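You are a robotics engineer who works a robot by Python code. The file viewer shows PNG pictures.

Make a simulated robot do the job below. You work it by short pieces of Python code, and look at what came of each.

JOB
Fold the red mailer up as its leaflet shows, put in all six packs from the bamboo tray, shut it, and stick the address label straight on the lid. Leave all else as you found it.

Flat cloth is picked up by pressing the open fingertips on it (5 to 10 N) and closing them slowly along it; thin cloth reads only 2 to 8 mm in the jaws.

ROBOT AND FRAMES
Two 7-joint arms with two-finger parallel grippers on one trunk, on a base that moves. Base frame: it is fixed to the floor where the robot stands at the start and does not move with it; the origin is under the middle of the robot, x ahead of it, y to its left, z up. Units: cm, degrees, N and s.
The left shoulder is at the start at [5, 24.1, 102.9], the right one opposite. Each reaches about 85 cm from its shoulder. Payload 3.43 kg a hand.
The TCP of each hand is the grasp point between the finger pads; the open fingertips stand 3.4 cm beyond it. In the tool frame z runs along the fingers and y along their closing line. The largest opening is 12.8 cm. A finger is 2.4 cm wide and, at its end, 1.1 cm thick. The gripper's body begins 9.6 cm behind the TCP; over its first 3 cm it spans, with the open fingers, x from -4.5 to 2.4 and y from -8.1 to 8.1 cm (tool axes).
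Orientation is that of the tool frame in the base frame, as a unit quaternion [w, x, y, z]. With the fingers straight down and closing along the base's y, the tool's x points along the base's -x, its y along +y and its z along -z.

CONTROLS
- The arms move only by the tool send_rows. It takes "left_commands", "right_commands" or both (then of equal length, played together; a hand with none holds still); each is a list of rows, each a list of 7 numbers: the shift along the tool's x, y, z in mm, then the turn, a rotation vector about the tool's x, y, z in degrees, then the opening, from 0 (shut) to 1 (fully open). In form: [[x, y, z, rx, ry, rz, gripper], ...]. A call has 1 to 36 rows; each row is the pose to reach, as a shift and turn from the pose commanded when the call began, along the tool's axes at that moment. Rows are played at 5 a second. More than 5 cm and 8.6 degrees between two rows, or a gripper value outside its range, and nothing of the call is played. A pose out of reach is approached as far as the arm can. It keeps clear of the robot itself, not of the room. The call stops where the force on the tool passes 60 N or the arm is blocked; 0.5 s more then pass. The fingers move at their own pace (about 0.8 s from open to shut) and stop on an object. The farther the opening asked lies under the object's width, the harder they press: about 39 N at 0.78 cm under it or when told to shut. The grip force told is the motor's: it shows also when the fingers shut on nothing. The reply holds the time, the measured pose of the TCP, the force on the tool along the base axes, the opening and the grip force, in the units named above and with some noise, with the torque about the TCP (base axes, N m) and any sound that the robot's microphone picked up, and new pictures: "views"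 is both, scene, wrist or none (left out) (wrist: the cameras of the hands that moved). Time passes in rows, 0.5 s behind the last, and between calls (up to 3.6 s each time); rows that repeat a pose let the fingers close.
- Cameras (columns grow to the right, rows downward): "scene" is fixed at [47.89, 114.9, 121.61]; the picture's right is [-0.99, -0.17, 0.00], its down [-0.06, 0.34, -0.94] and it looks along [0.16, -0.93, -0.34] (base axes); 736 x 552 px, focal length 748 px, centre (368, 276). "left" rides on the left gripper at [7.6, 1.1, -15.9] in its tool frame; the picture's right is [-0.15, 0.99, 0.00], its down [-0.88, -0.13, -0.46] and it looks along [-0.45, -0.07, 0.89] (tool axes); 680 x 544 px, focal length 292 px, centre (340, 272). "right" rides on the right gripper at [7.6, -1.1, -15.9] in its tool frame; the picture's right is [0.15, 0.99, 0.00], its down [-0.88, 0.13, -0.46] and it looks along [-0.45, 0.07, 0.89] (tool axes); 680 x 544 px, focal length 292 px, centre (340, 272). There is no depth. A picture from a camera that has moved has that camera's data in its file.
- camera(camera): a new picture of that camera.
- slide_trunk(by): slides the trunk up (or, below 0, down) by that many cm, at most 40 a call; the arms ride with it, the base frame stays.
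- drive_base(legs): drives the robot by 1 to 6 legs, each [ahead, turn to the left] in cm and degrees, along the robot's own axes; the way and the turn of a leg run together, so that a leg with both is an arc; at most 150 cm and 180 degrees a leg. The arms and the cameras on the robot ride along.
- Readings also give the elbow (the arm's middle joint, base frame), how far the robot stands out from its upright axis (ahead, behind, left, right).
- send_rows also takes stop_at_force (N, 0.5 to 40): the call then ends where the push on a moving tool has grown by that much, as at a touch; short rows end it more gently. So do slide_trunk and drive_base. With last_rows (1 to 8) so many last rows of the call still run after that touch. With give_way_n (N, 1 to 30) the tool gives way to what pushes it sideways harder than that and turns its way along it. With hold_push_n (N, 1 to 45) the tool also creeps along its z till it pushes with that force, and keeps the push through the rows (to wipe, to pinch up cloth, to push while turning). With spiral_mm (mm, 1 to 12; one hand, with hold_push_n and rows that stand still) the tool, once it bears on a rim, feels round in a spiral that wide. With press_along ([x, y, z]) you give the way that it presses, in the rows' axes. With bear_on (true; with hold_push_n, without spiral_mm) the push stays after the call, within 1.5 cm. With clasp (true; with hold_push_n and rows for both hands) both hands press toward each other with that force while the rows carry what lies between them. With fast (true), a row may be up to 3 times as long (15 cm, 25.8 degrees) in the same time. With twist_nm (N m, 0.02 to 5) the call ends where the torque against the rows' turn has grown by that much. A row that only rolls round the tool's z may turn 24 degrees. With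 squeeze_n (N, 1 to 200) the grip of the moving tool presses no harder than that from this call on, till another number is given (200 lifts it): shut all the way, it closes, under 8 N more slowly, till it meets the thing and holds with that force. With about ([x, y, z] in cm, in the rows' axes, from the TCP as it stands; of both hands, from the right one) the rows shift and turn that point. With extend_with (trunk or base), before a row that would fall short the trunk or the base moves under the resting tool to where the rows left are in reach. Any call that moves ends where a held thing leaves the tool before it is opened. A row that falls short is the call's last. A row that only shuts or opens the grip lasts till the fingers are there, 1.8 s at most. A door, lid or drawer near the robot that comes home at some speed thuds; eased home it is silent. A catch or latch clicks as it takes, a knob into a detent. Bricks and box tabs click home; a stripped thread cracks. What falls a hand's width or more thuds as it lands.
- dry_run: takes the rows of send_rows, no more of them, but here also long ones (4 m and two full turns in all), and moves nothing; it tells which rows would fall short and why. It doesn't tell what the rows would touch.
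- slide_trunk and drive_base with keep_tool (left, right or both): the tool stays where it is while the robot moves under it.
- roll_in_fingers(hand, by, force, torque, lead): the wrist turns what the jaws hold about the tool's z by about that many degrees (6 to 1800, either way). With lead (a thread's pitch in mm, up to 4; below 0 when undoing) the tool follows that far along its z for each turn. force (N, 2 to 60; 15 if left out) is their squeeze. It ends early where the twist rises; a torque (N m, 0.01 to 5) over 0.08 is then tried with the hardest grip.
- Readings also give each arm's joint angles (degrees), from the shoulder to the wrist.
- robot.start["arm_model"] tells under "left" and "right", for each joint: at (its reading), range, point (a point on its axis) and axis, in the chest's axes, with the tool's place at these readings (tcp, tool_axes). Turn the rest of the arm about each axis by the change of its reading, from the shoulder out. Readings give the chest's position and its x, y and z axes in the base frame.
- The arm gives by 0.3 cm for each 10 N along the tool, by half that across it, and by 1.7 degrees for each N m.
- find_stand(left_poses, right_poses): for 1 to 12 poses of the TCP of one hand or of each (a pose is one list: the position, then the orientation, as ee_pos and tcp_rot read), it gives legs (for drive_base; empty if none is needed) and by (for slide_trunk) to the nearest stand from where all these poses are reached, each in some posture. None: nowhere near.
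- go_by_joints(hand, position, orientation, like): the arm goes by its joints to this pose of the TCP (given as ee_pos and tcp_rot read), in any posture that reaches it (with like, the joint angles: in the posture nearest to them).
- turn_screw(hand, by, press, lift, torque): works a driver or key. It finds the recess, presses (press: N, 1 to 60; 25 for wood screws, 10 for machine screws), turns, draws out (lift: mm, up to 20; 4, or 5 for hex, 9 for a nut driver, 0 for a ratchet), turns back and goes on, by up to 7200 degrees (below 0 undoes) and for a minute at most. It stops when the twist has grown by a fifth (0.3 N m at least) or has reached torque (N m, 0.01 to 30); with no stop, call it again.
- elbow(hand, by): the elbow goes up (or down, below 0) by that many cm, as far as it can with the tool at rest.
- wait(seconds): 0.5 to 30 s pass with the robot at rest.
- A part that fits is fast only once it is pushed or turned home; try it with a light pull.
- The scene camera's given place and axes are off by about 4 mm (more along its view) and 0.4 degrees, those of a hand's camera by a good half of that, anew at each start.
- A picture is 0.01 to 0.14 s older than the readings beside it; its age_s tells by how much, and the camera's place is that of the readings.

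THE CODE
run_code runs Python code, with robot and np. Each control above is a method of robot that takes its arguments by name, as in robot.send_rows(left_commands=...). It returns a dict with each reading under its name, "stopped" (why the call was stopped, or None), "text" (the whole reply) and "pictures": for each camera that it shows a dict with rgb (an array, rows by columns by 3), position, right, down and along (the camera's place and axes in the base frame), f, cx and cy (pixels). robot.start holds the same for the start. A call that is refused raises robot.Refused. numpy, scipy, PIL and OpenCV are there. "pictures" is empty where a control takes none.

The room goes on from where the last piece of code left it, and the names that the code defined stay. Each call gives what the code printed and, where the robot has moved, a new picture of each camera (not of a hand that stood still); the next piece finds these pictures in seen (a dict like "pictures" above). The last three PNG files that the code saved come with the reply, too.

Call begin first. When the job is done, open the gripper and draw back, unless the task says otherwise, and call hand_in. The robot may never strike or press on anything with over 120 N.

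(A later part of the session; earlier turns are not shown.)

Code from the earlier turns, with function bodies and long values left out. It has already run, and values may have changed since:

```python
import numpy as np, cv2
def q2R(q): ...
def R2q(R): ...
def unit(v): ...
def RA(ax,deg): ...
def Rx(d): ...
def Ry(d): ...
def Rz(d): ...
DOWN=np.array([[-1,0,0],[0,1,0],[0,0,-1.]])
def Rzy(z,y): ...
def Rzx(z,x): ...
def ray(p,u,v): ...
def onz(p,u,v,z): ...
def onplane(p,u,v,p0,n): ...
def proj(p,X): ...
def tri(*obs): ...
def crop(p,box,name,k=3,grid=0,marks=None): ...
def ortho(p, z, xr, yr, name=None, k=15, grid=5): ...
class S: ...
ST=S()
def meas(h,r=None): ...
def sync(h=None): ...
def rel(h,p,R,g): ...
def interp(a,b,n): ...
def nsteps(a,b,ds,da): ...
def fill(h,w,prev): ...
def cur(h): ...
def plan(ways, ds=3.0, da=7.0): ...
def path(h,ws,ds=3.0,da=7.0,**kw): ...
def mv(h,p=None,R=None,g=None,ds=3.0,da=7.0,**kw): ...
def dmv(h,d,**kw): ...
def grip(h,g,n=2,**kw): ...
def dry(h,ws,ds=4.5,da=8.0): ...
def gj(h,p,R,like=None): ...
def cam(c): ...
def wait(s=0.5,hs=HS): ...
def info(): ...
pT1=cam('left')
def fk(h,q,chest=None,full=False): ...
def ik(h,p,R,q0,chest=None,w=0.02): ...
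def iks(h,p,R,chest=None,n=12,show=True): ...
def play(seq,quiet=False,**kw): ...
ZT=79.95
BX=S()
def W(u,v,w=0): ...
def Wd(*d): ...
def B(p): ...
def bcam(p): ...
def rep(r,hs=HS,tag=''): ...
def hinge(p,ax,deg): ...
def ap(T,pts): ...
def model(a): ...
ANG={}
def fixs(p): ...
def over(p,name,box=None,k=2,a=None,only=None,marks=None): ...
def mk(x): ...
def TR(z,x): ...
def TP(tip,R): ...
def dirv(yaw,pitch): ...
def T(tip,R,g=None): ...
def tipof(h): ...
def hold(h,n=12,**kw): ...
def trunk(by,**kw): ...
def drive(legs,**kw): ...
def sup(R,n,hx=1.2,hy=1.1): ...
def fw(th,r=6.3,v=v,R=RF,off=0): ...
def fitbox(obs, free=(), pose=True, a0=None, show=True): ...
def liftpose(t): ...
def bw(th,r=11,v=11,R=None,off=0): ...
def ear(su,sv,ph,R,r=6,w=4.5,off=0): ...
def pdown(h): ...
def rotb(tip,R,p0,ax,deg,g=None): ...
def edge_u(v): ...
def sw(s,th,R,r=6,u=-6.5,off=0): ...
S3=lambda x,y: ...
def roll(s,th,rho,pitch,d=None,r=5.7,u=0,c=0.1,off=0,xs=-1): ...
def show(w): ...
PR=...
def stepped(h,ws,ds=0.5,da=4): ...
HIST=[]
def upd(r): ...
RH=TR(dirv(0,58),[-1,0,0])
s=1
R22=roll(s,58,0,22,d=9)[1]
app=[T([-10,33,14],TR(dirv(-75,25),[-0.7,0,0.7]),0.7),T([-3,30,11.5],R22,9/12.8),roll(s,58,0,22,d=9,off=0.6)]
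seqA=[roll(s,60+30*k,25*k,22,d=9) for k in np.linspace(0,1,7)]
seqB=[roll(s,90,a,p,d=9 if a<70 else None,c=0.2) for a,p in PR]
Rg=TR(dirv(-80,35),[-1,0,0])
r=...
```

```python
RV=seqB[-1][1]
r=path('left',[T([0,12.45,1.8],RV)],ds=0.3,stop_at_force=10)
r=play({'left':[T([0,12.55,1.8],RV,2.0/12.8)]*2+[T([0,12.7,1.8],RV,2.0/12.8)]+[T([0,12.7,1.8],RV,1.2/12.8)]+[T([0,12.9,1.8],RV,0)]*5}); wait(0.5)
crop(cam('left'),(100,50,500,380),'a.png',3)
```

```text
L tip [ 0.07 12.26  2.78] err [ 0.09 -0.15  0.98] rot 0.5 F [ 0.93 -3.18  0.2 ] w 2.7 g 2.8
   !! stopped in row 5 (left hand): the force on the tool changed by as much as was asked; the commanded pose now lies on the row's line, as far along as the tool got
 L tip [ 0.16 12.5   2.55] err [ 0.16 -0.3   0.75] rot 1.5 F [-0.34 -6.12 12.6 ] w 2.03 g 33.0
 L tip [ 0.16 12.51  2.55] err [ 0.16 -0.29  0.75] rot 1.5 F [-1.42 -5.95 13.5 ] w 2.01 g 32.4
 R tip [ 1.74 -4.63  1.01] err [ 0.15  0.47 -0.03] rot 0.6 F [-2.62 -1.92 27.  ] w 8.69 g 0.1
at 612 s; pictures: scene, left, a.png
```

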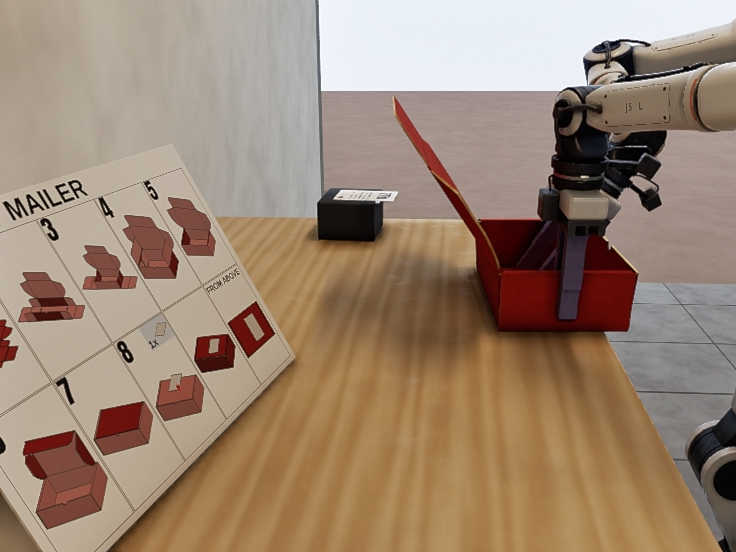

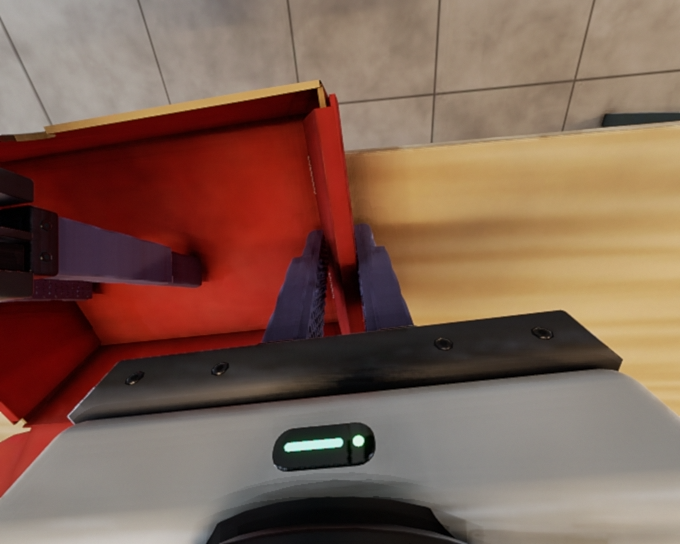

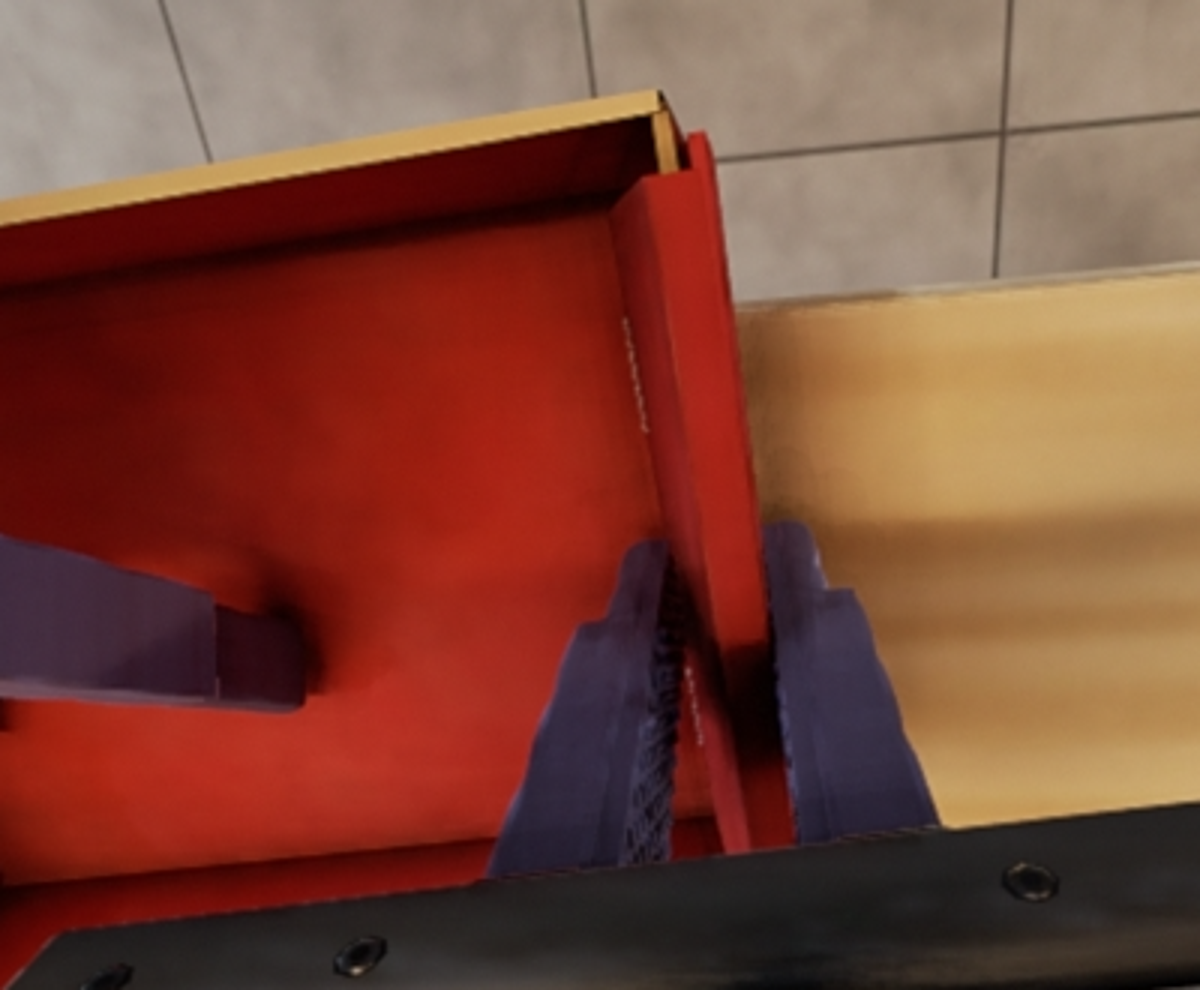

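```python
def ratchet(h,s,w0,wid):
    vc=13.45-wid/2
    r=play({h:[T([0,s*vc,w0],RV,(wid+0.55)/12.8)]*4},quiet=True)
    r=play({h:[T([0,s*vc,w0],RV,(wid+0.55)/12.8)]+[T([0,s*(vc+0.05),w0+0.05],RV,0),T([0,s*(vc+0.1),w0+0.1],RV,0)]+[T([0,s*min(13.0,vc+0.25),w0+0.15],RV,0)]*4})
    return r[h+'_width']
wid=ratchet('left',1,2.4,2.0)
crop(cam('left'),(100,50,500,380),'a.png',3)
```

```text
L tip [ 0.13 13.09  2.61] err [0.06 0.37 0.06] rot 0.5 F [0.44 5.5  1.3 ] w 0.82 g 39.0
at 615 s; pictures: scene, left, a.png
```

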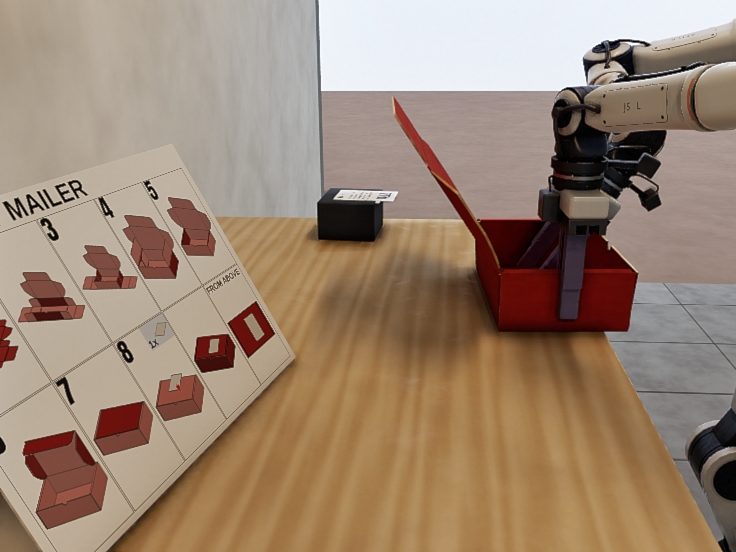

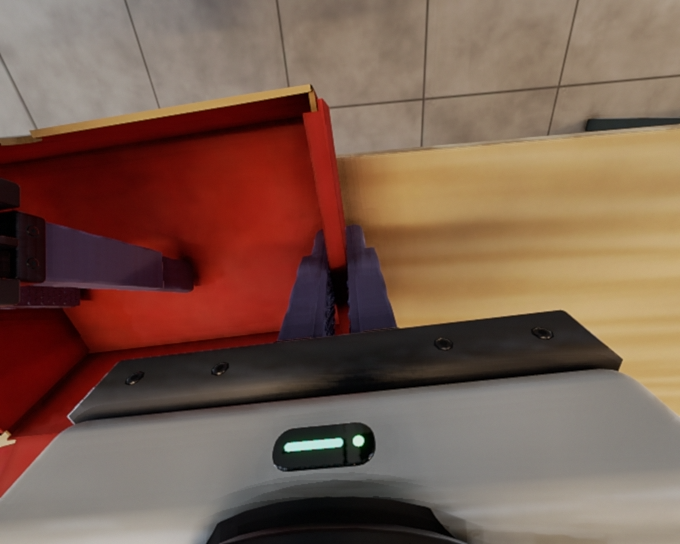

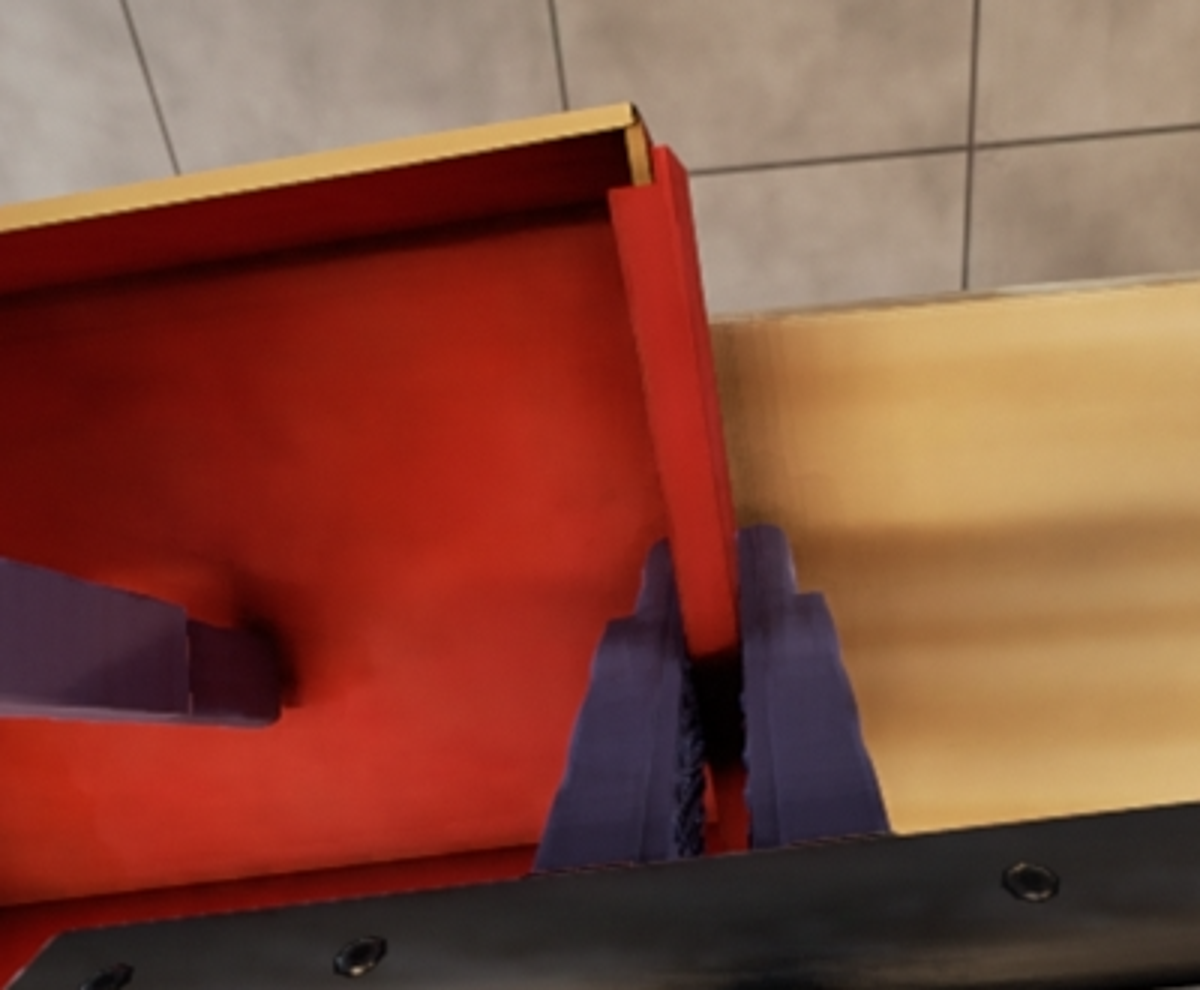

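```python
r=path('left',[T([0,13.05,2.55],RV)]); r=grip('left',3/12.8,4)
r=path('left',[T([0,13.05,11],RV)],ds=1.5)
r=grip('left',0,3)
r=path('left',[T([0,12.85,10.2],RV)],ds=1)
r=path('left',[T([0,12.85,7.8],RV)],ds=0.2,stop_at_force=4)
r=hold('left',18); r=wait(0.5,['left'])
print([l for t in HIST for l in t.split('\n') if 'heard' in l])
sync('left'); dmv('left',[0,0,3],ds=1); sync('left')
crop(cam('right'),(340,150,680,400),'b.png',4)
```

```text
L tip [ 0.13 13.09  2.61] err [0.11 0.05 0.06] rot 0.4 F [ 0.67 -0.91 -1.4 ] w 0.82 g 38.2
 L tip [-0.13 13.24  2.41] err [-0.15  0.14 -0.14] rot 0.6 F [-0.13 -0.18 -0.7 ] w 2.97 g 0.0
   !! heard: click, click
 L tip [-0.09 13.12 10.83] err [-0.09  0.02 -0.17] rot 0.6 F [-0.7   0.71  0.  ] w 2.97 g 0.0
 L tip [-0.11 13.11 10.78] err [-0.12  0.01 -0.22] rot 0.6 F [0.34 0.25 0.  ] w 0.0 g 30.2
 L tip [-0.08 12.9  10.24] err [-0.09  0.01  0.04] rot 0.6 F [-0.56  0.29 -0.6 ] w 0.0 g 30.4
 L tip [-0.02 12.87  8.69] err [-0.02 -0.01  0.89] rot 0.6 F [-0.44 -0.24 -1.2 ] w 0.0 g 30.5
   !! stopped in row 9 (left hand): the force on the tool changed by as much as was asked; the commanded pose now lies on the row's line, as far along as the tool got
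 L tip [ 0.06 12.86  8.68] err [ 0.06  0.   -0.01] rot 0.3 F [-2.6  0.2 18.4] w 0.0 g 30.1
 L tip [ 0.06 12.86  8.68] err [0. 0. 0.] rot 0.0 F [-1.82  1.29 18.6 ] w 0.0 g 30.2
['heard: click, click', 'heard: click, click']
 L tip [-0.04 12.73 10.83] err [-0.07 -0.15 -0.85] rot 0.2 F [-0.57  0.9  -0.4 ] w 0.0 g 30.3
at 626 s; pictures: scene, left, b.png
```

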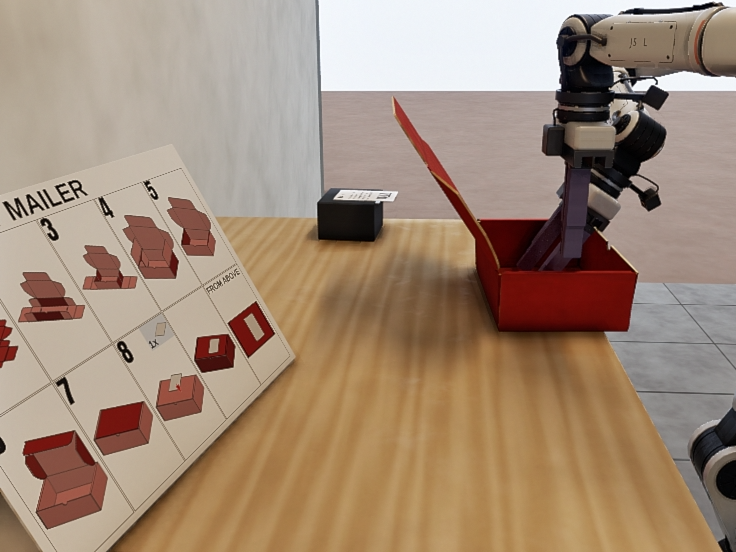

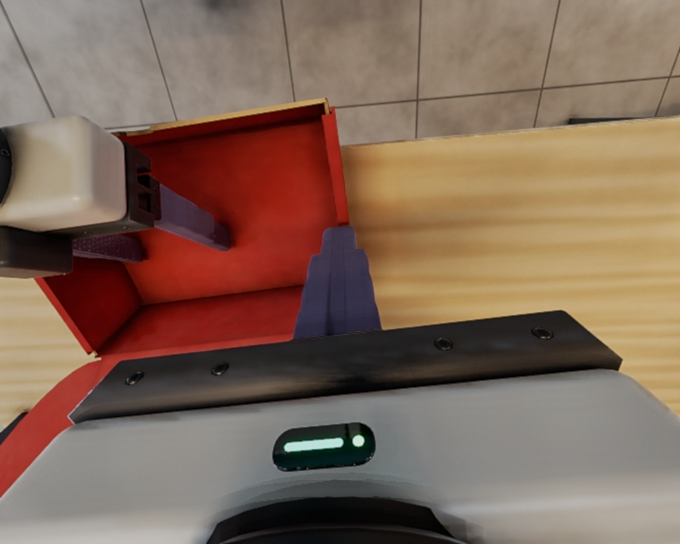

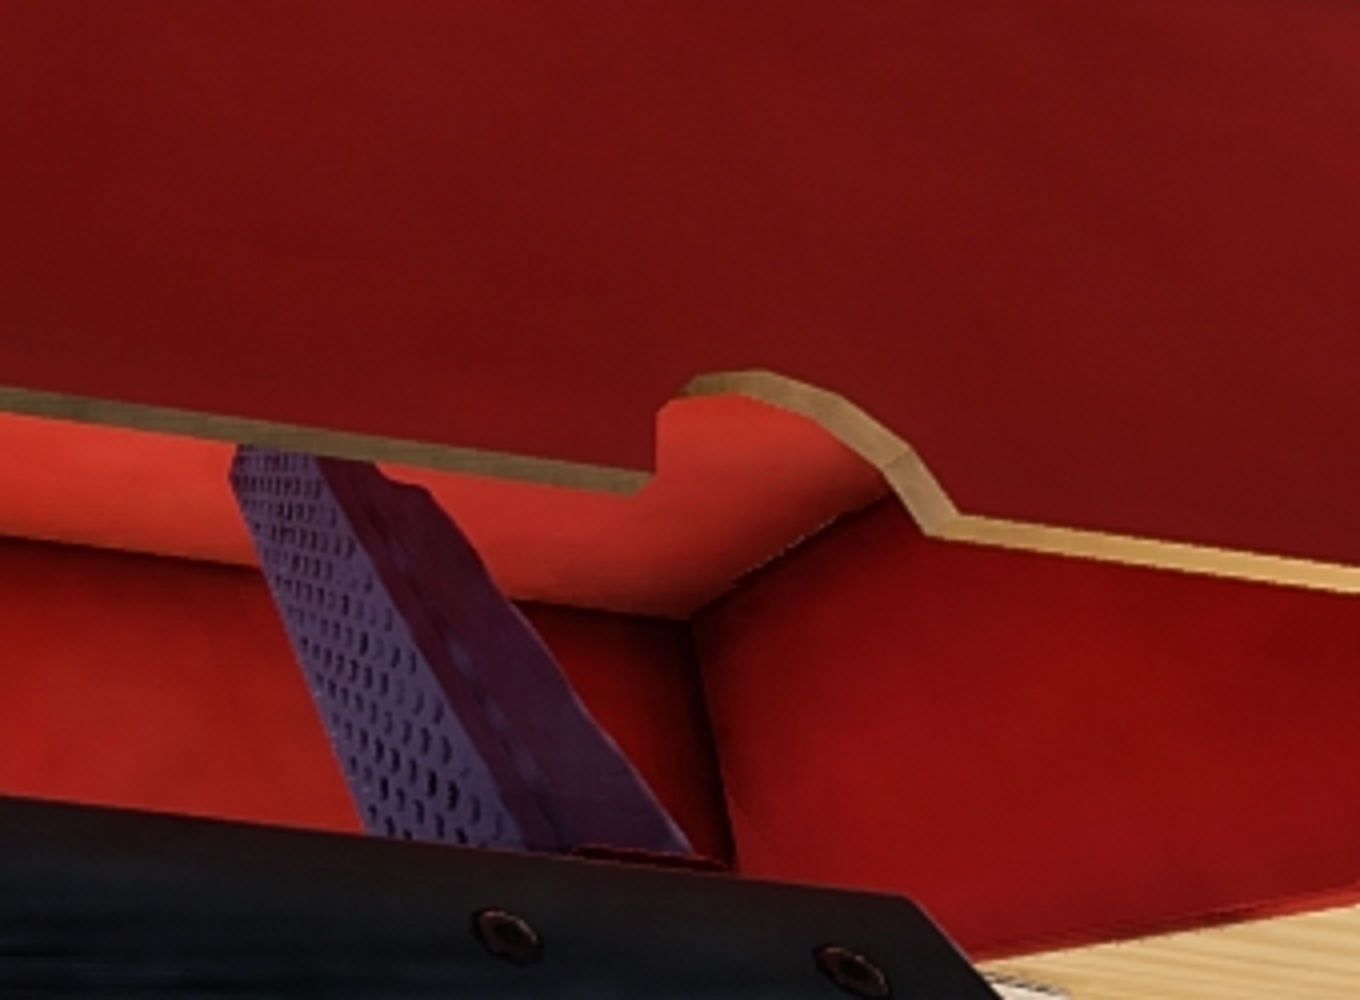

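```python
ANG.update(sL=90,rL=180,efL=90,ebL=90,efR=90,ebR=90)
sync('right'); dmv('right',[0,0,2.5],ds=0.7); sync('right')
path('right',[T([0,-5,13],RH),T([-3,-25,16],TR(dirv(0,75),[-1,0,0]))])
ortho(pT1,81.0,(20,95),(20,110),'a.png',k=14)
```

```text
R tip [ 1.69 -4.92  2.02] err [ 0.08 -0.04 -1.37] rot 1.2 F [ 0.54  0.22 -0.6 ] w 8.68 g 0.0
 R tip [ -3.19 -24.77  16.11] err [-0.23  0.18  0.11] rot 0.4 F [ 0.05  1.   -0.4 ] w 8.68 g 0.2
at 630 s; pictures: scene, right, a.png
```

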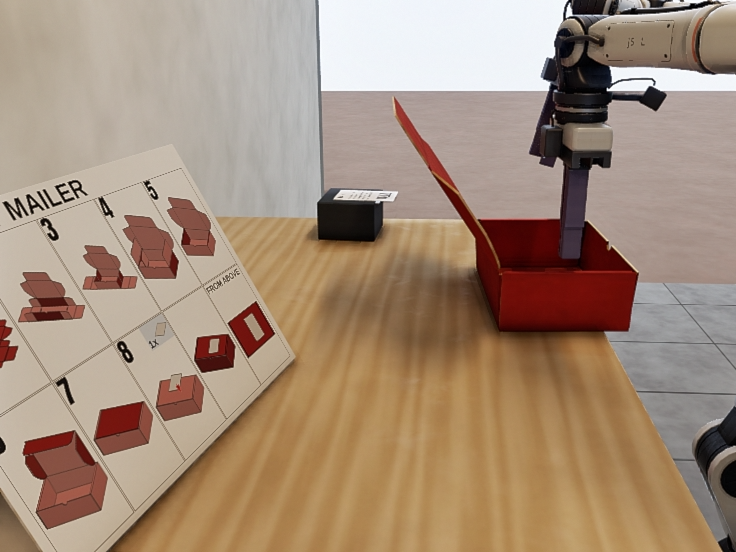

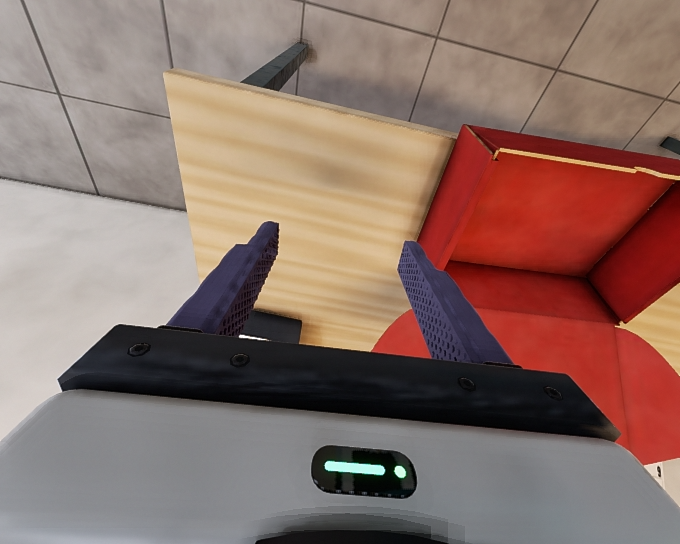

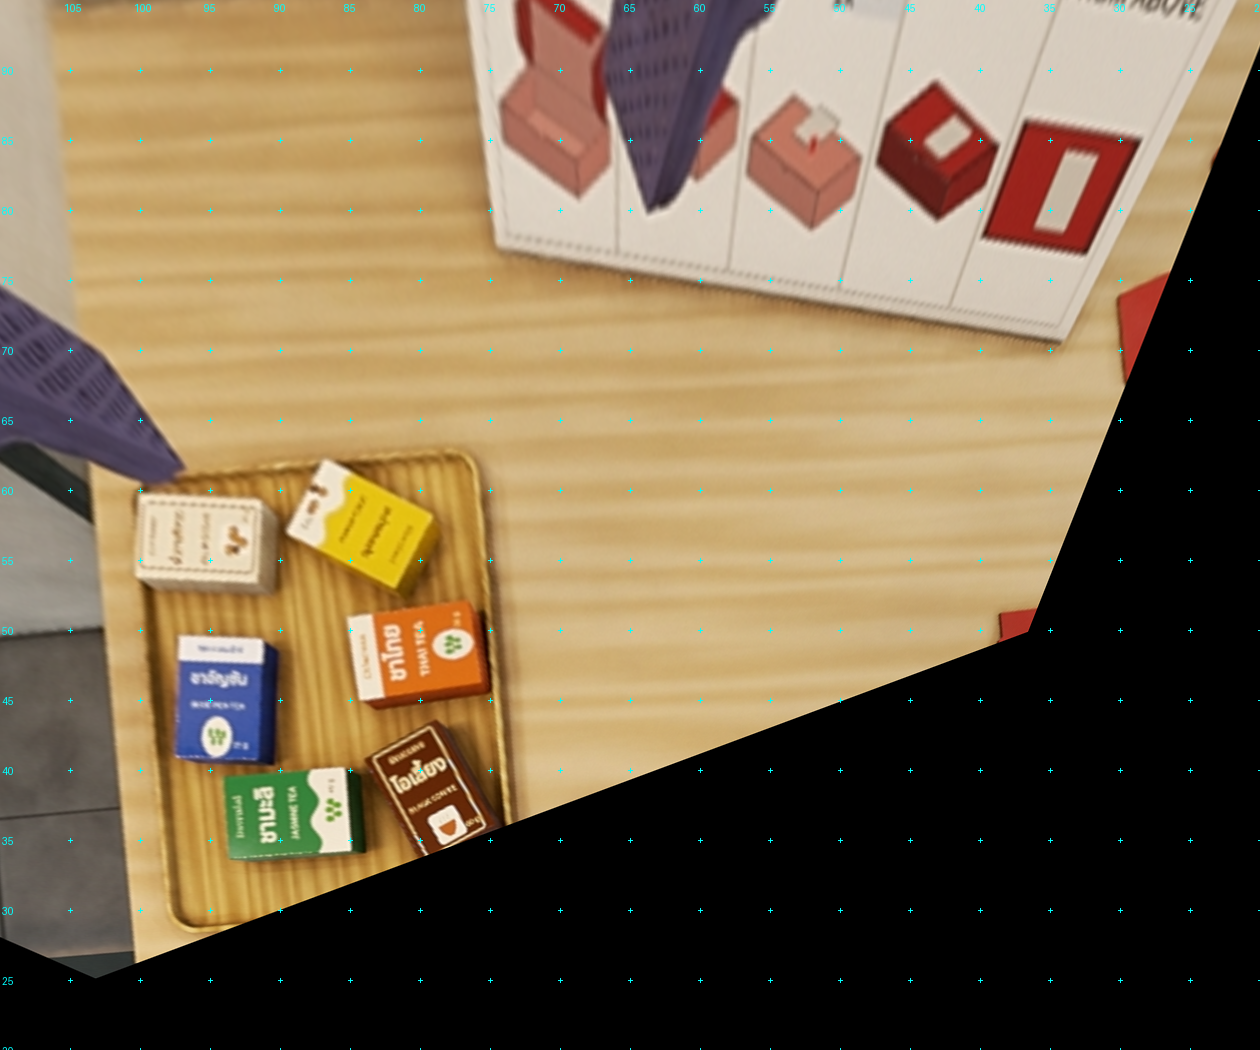

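```python
r=path('left',[T([0,13.0,11],RV,3.2/12.8)]); grip('left',3.2/12.8,2)
r=path('left',[T([0,13.0,3.5],RV)],ds=1,stop_at_force=4)
r=grip('left',0,7,squeeze_n=20)
o0,y0=BX.o.copy(),BX.yaw
BX.o=np.array([42.3,15,ZT]); BX.yaw=5.3; wa=T([0,13.0,3.6],TR([0,0,-1],[-1,0,0]))
BX.o=np.array([41.3,45,ZT]); wb=T([0,13.0,3.6],TR([0,0,-1],[-1,0,0]))
d=dry('left',[wa,wb])
if 'every row' in d['text']:
    r=path('left',[wa,wb],ds=1.0,da=1)
    RV=wb[1]
    grip('left',3.2/12.8,3,squeeze_n=200)
    path('left',[T([0,13,12],RV),T([-2,6,16],RV,1)],ds=2)
    over(cam('scene'),'a.png',(380,100,736,552),2.4); over(cam('left'),'b.png',(0,0,680,400),2)
```

```text
L tip [ 0.04 13.04 10.88] err [ 0.06  0.06 -0.12] rot 0.5 F [-0.11 -0.08 -0.4 ] w 3.2 g 0.1
 L tip [ 0.04 13.04 10.89] err [ 0.06  0.06 -0.11] rot 0.5 F [-0.86  0.33  0.4 ] w 3.2 g 0.1
 L tip [-0.04 13.15  3.33] err [-0.03  0.15 -0.17] rot 0.5 F [-0.23 -0.17  0.  ] w 3.2 g 0.1
 L tip [-0.05 13.14  3.33] err [-0.04  0.14 -0.17] rot 0.5 F [0.54 0.22 0.3 ] w 0.9 g 24.1
every row is in reach
 L tip [-0.18 13.25  3.35] err [-0.18  0.24 -0.25] rot 0.6 F [0.22 0.18 0.2 ] w 0.89 g 23.8
 L tip [-0.19 13.25  3.35] err [-0.19  0.24 -0.25] rot 0.6 F [-0.04 -0.4   0.2 ] w 3.19 g 0.0
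 L tip [-1.96  6.08 15.84] err [ 0.06  0.08 -0.16] rot 0.4 F [-0.5   1.15 -0.9 ] w 12.82 g 0.1
at 651 s; pictures: scene, left, a.png, b.png
```

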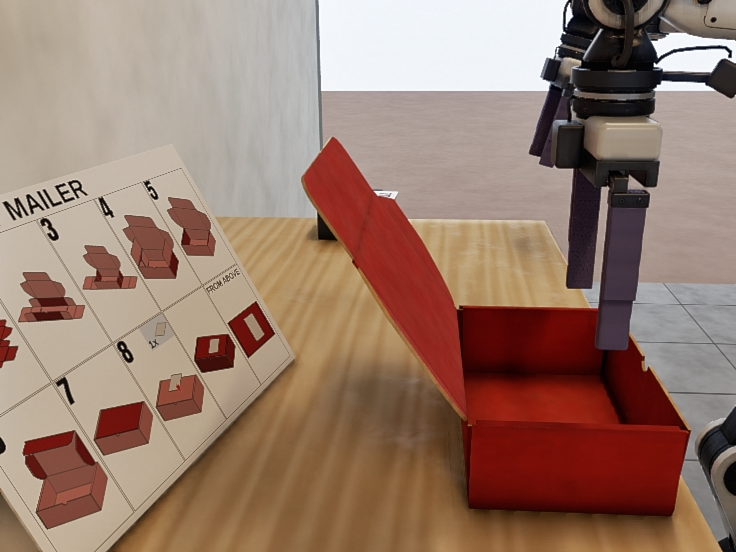

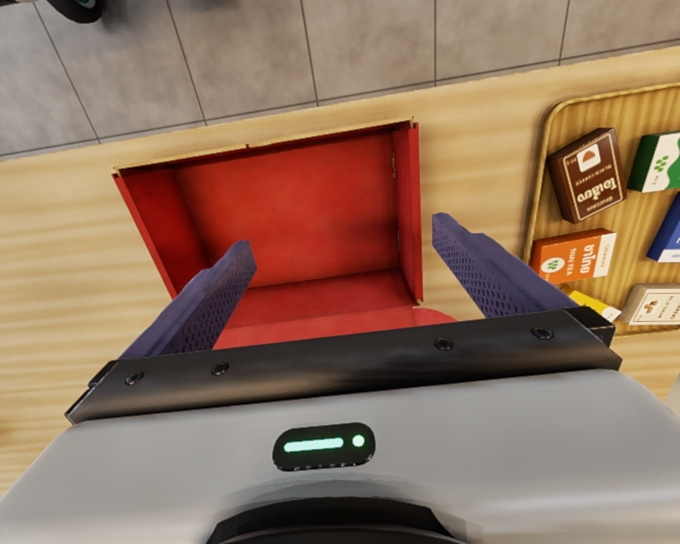

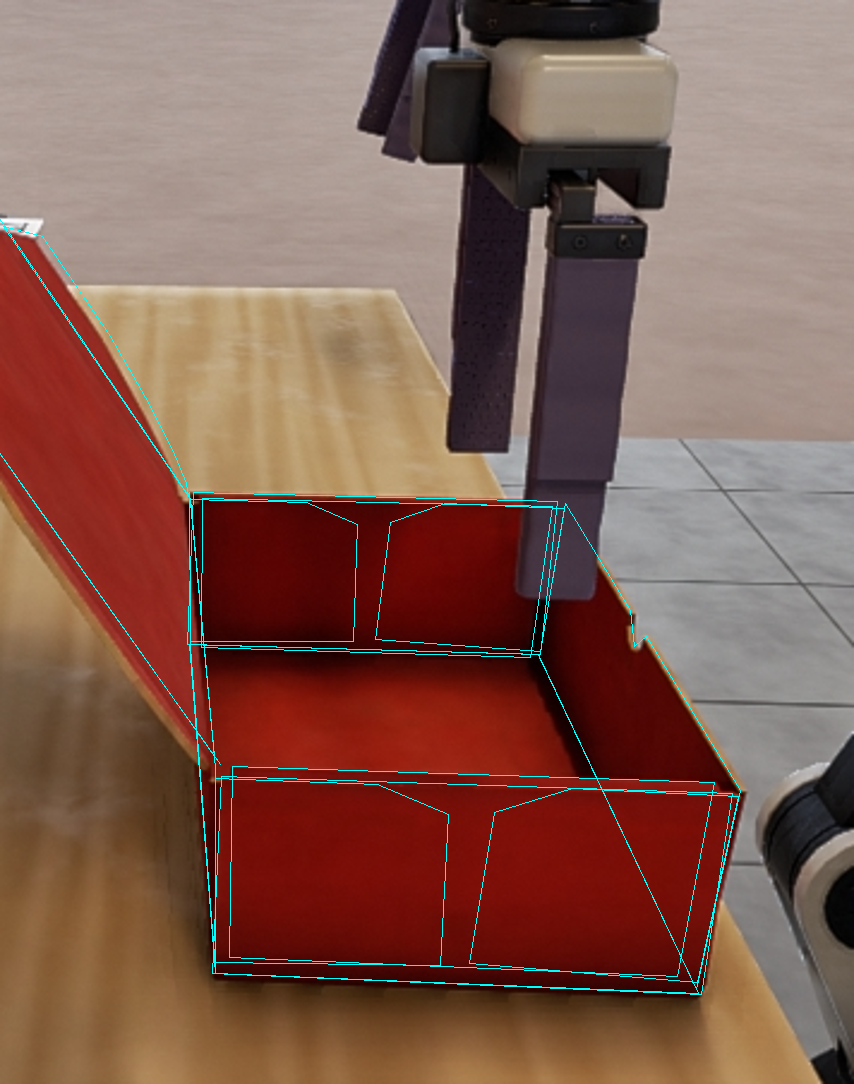

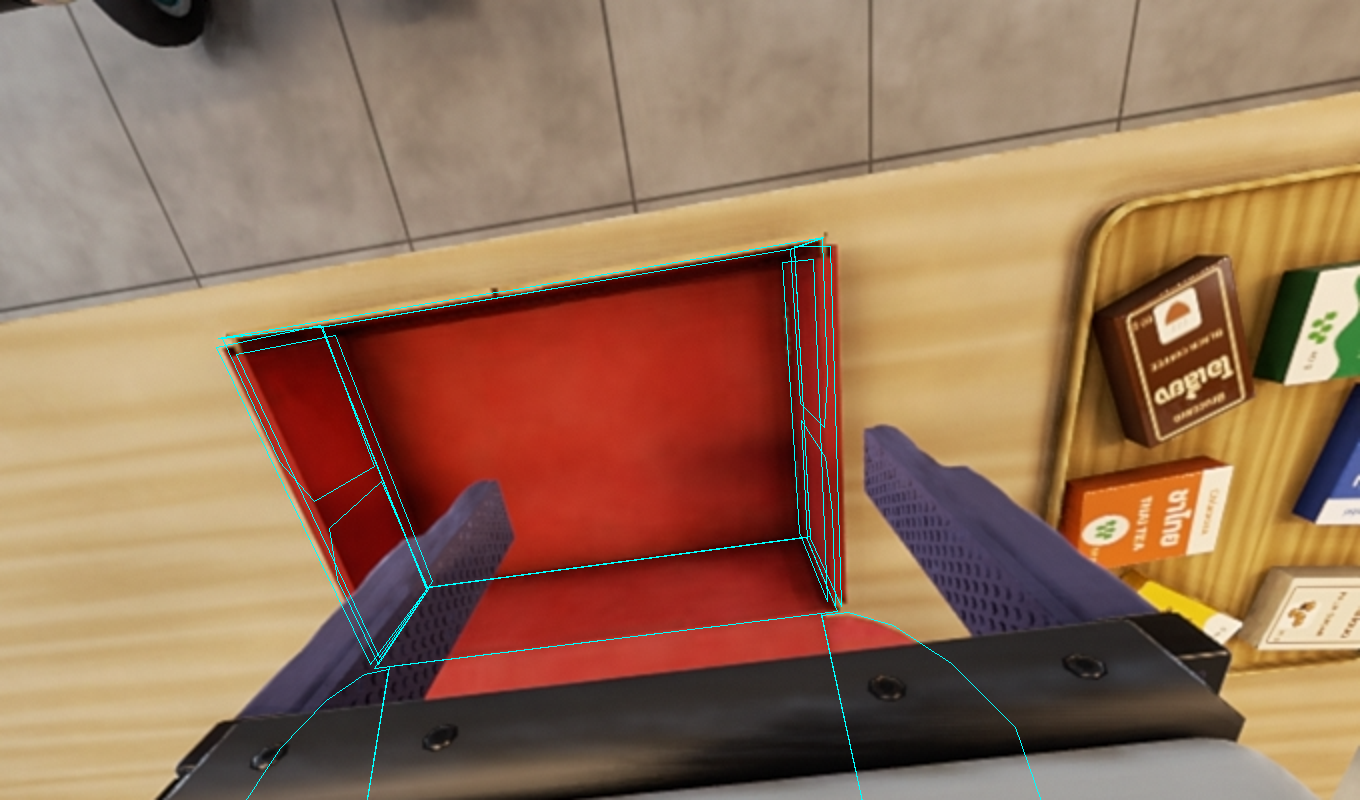

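```python
BX.o=W(0,0.25,0)
D5=Rz(5)@DOWN
r=play(plan({'left':[([32,48,106],D5,1),([26,26,108],D5,1)],'right':[([30,-21,106],D5,1),([30,-20,108],D5,1)]},ds=3)); info()
x,y,hd=ST.last['robot x, y, heading']; tx,ty=1.0,42.0
a=np.degrees(np.arctan2(ty-y,tx-x)); dist=np.hypot(ty-y,tx-x); print(a,dist)
drive([[0,float(a-hd)],[float(dist),0],[0,float(5.3-a)]]); info()
```

```text
L tip [-17.03 -17.67  24.58] err [-0.03  0.08 -0.07] rot 0.4 F [0.15 0.59 0.9 ] w 12.82 g 0.1
 R tip [-17.44 -63.86  24.46] err [-0.2   0.06 -0.19] rot 0.3 F [ 0.86 -0.48  0.3 ] w 12.77 g 0.0
clock 653.7
left_joint angles [103.5, 57.7, -81.0, 121.1, 107.3, -103.7, 66.2]
left_elbow [10.17, 50.59, 123.94]
right_joint angles [100.6, 56.3, -77.6, 121.9, 106.4, -104.7, 68.4]
right_elbow [19.37, -47.01, 123.41]
trunk travel left (down, up) [-36.9, 3.2]
robot x, y, heading [-7.91, -0.46, 4.9]
chest position [-7.98, -0.39, 119.53]
stands out [40.7, 28.0, 55.5, 55.1]
78.14875105633146 43.38478650402696
 L tip [-4.88 25.98 24.44] err [ 8.05 44.66 -0.21] rot 1.9 F [-0.47  0.34 -0.8 ] w 12.82 g 0.0
 R tip [ -3.86 -20.32  24.51] err [ 9.3  44.66 -0.14] rot 1.7 F [-0.03 -0.3  -0.8 ] w 12.77 g 0.0
[0.86, 43.05, 6.9]
clock 662.7
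left_joint angles [103.4, 57.7, -80.9, 121.0, 107.3, -103.7, 66.1]
left_elbow [17.88, 94.72, 123.75]
right_joint angles [100.5, 56.3, -77.5, 122.0, 106.4, -104.6, 68.5]
right_elbow [29.91, -2.9, 123.4]
trunk travel left (down, up) [-36.5, 3.6]
robot x, y, heading [0.86, 43.05, 6.9]
chest position [0.98, 42.98, 119.52]
stands out [40.8, 28.0, 55.5, 55.1]
at 663 s; pictures: scene, right, left
```

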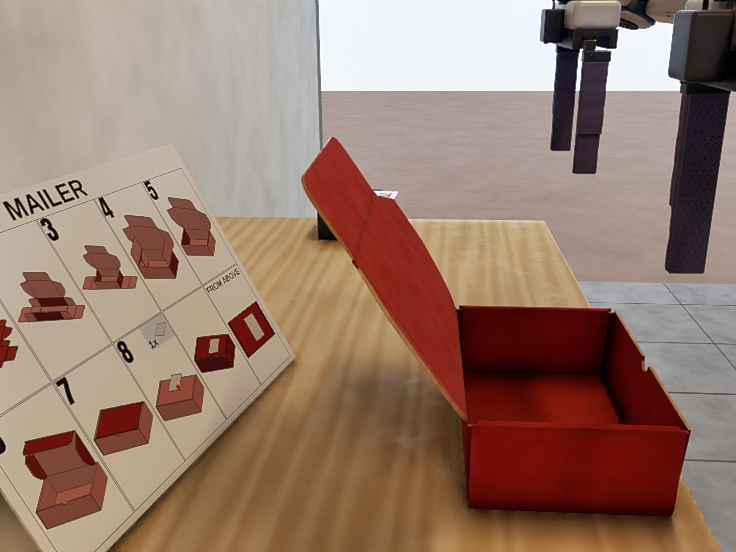

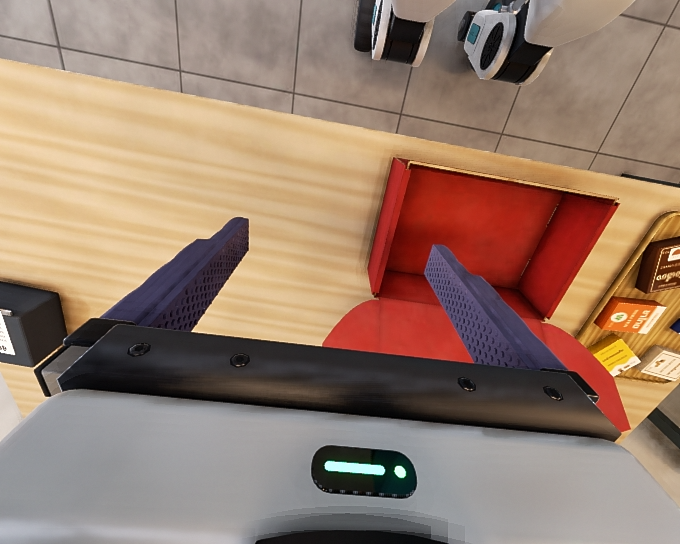

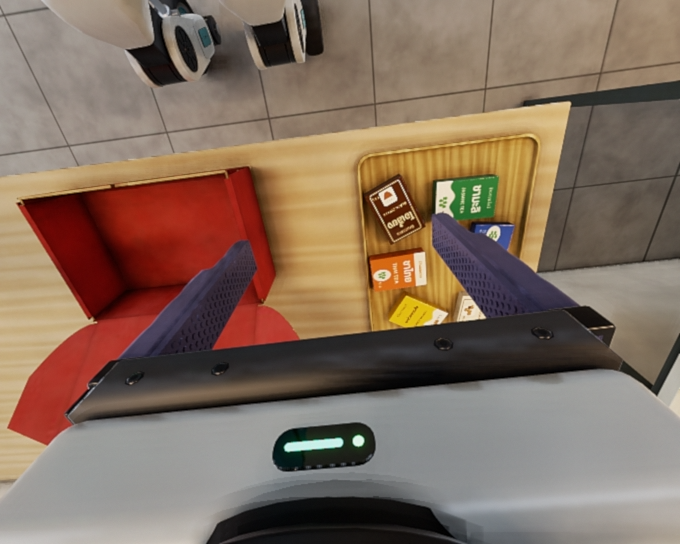

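```python
trunk(-6)
pk=[]
for p in ([42,80,96],[52,85,95],[50,92,95]):
    r=mv('left',p,D5,1,ds=2.5); pk.append(cam('left'))
info()
ortho(pk[0],82.7,(27,65),(70,103),'a.png',k=30); ortho(pk[1],82.7,(27,65),(70,103),'b.png',k=30); ortho(pk[2],82.7,(27,65),(70,103),'c.png',k=30)
```

```text
L tip [-4.82 25.93 18.69] err [ 0.05 -0.04 -5.75] rot 0.2 F [-0.55  0.55  0.2 ] w 12.82 g 0.1
 R tip [ -3.88 -20.29  18.51] err [-0.03  0.03 -6.  ] rot 0.0 F [ 0.   0.  -0.8] w 12.77 g 0.0
 L tip [ 3.98 34.51 12.59] err [ 0.04 -0.01 -0.06] rot 0.2 F [-0.02 -0.2  -0.9 ] w 12.82 g 0.0
 L tip [14.16 38.54 11.48] err [-0.18 -0.06 -0.17] rot 0.1 F [0.35 0.57 1.  ] w 12.82 g 0.0
 L tip [12.86 45.77 11.5 ] err [-0.16  0.02 -0.15] rot 0.3 F [-0.42 -0.16  0.8 ] w 12.82 g 0.0
clock 668.3
left_joint angles [92.4, 53.9, -84.4, 67.4, 88.5, -97.3, 11.9]
left_elbow [20.07, 93.41, 114.53]
right_joint angles [100.2, 56.4, -77.6, 122.1, 106.1, -104.4, 68.4]
right_elbow [29.93, -2.84, 117.7]
trunk travel left (down, up) [-30.5, 9.6]
robot x, y, heading [0.85, 43.05, 6.8]
chest position [0.86, 43.02, 113.61]
stands out [58.8, 28.0, 54.1, 55.2]
at 668 s; pictures: scene, right, left, a.png, b.png, c.png
```

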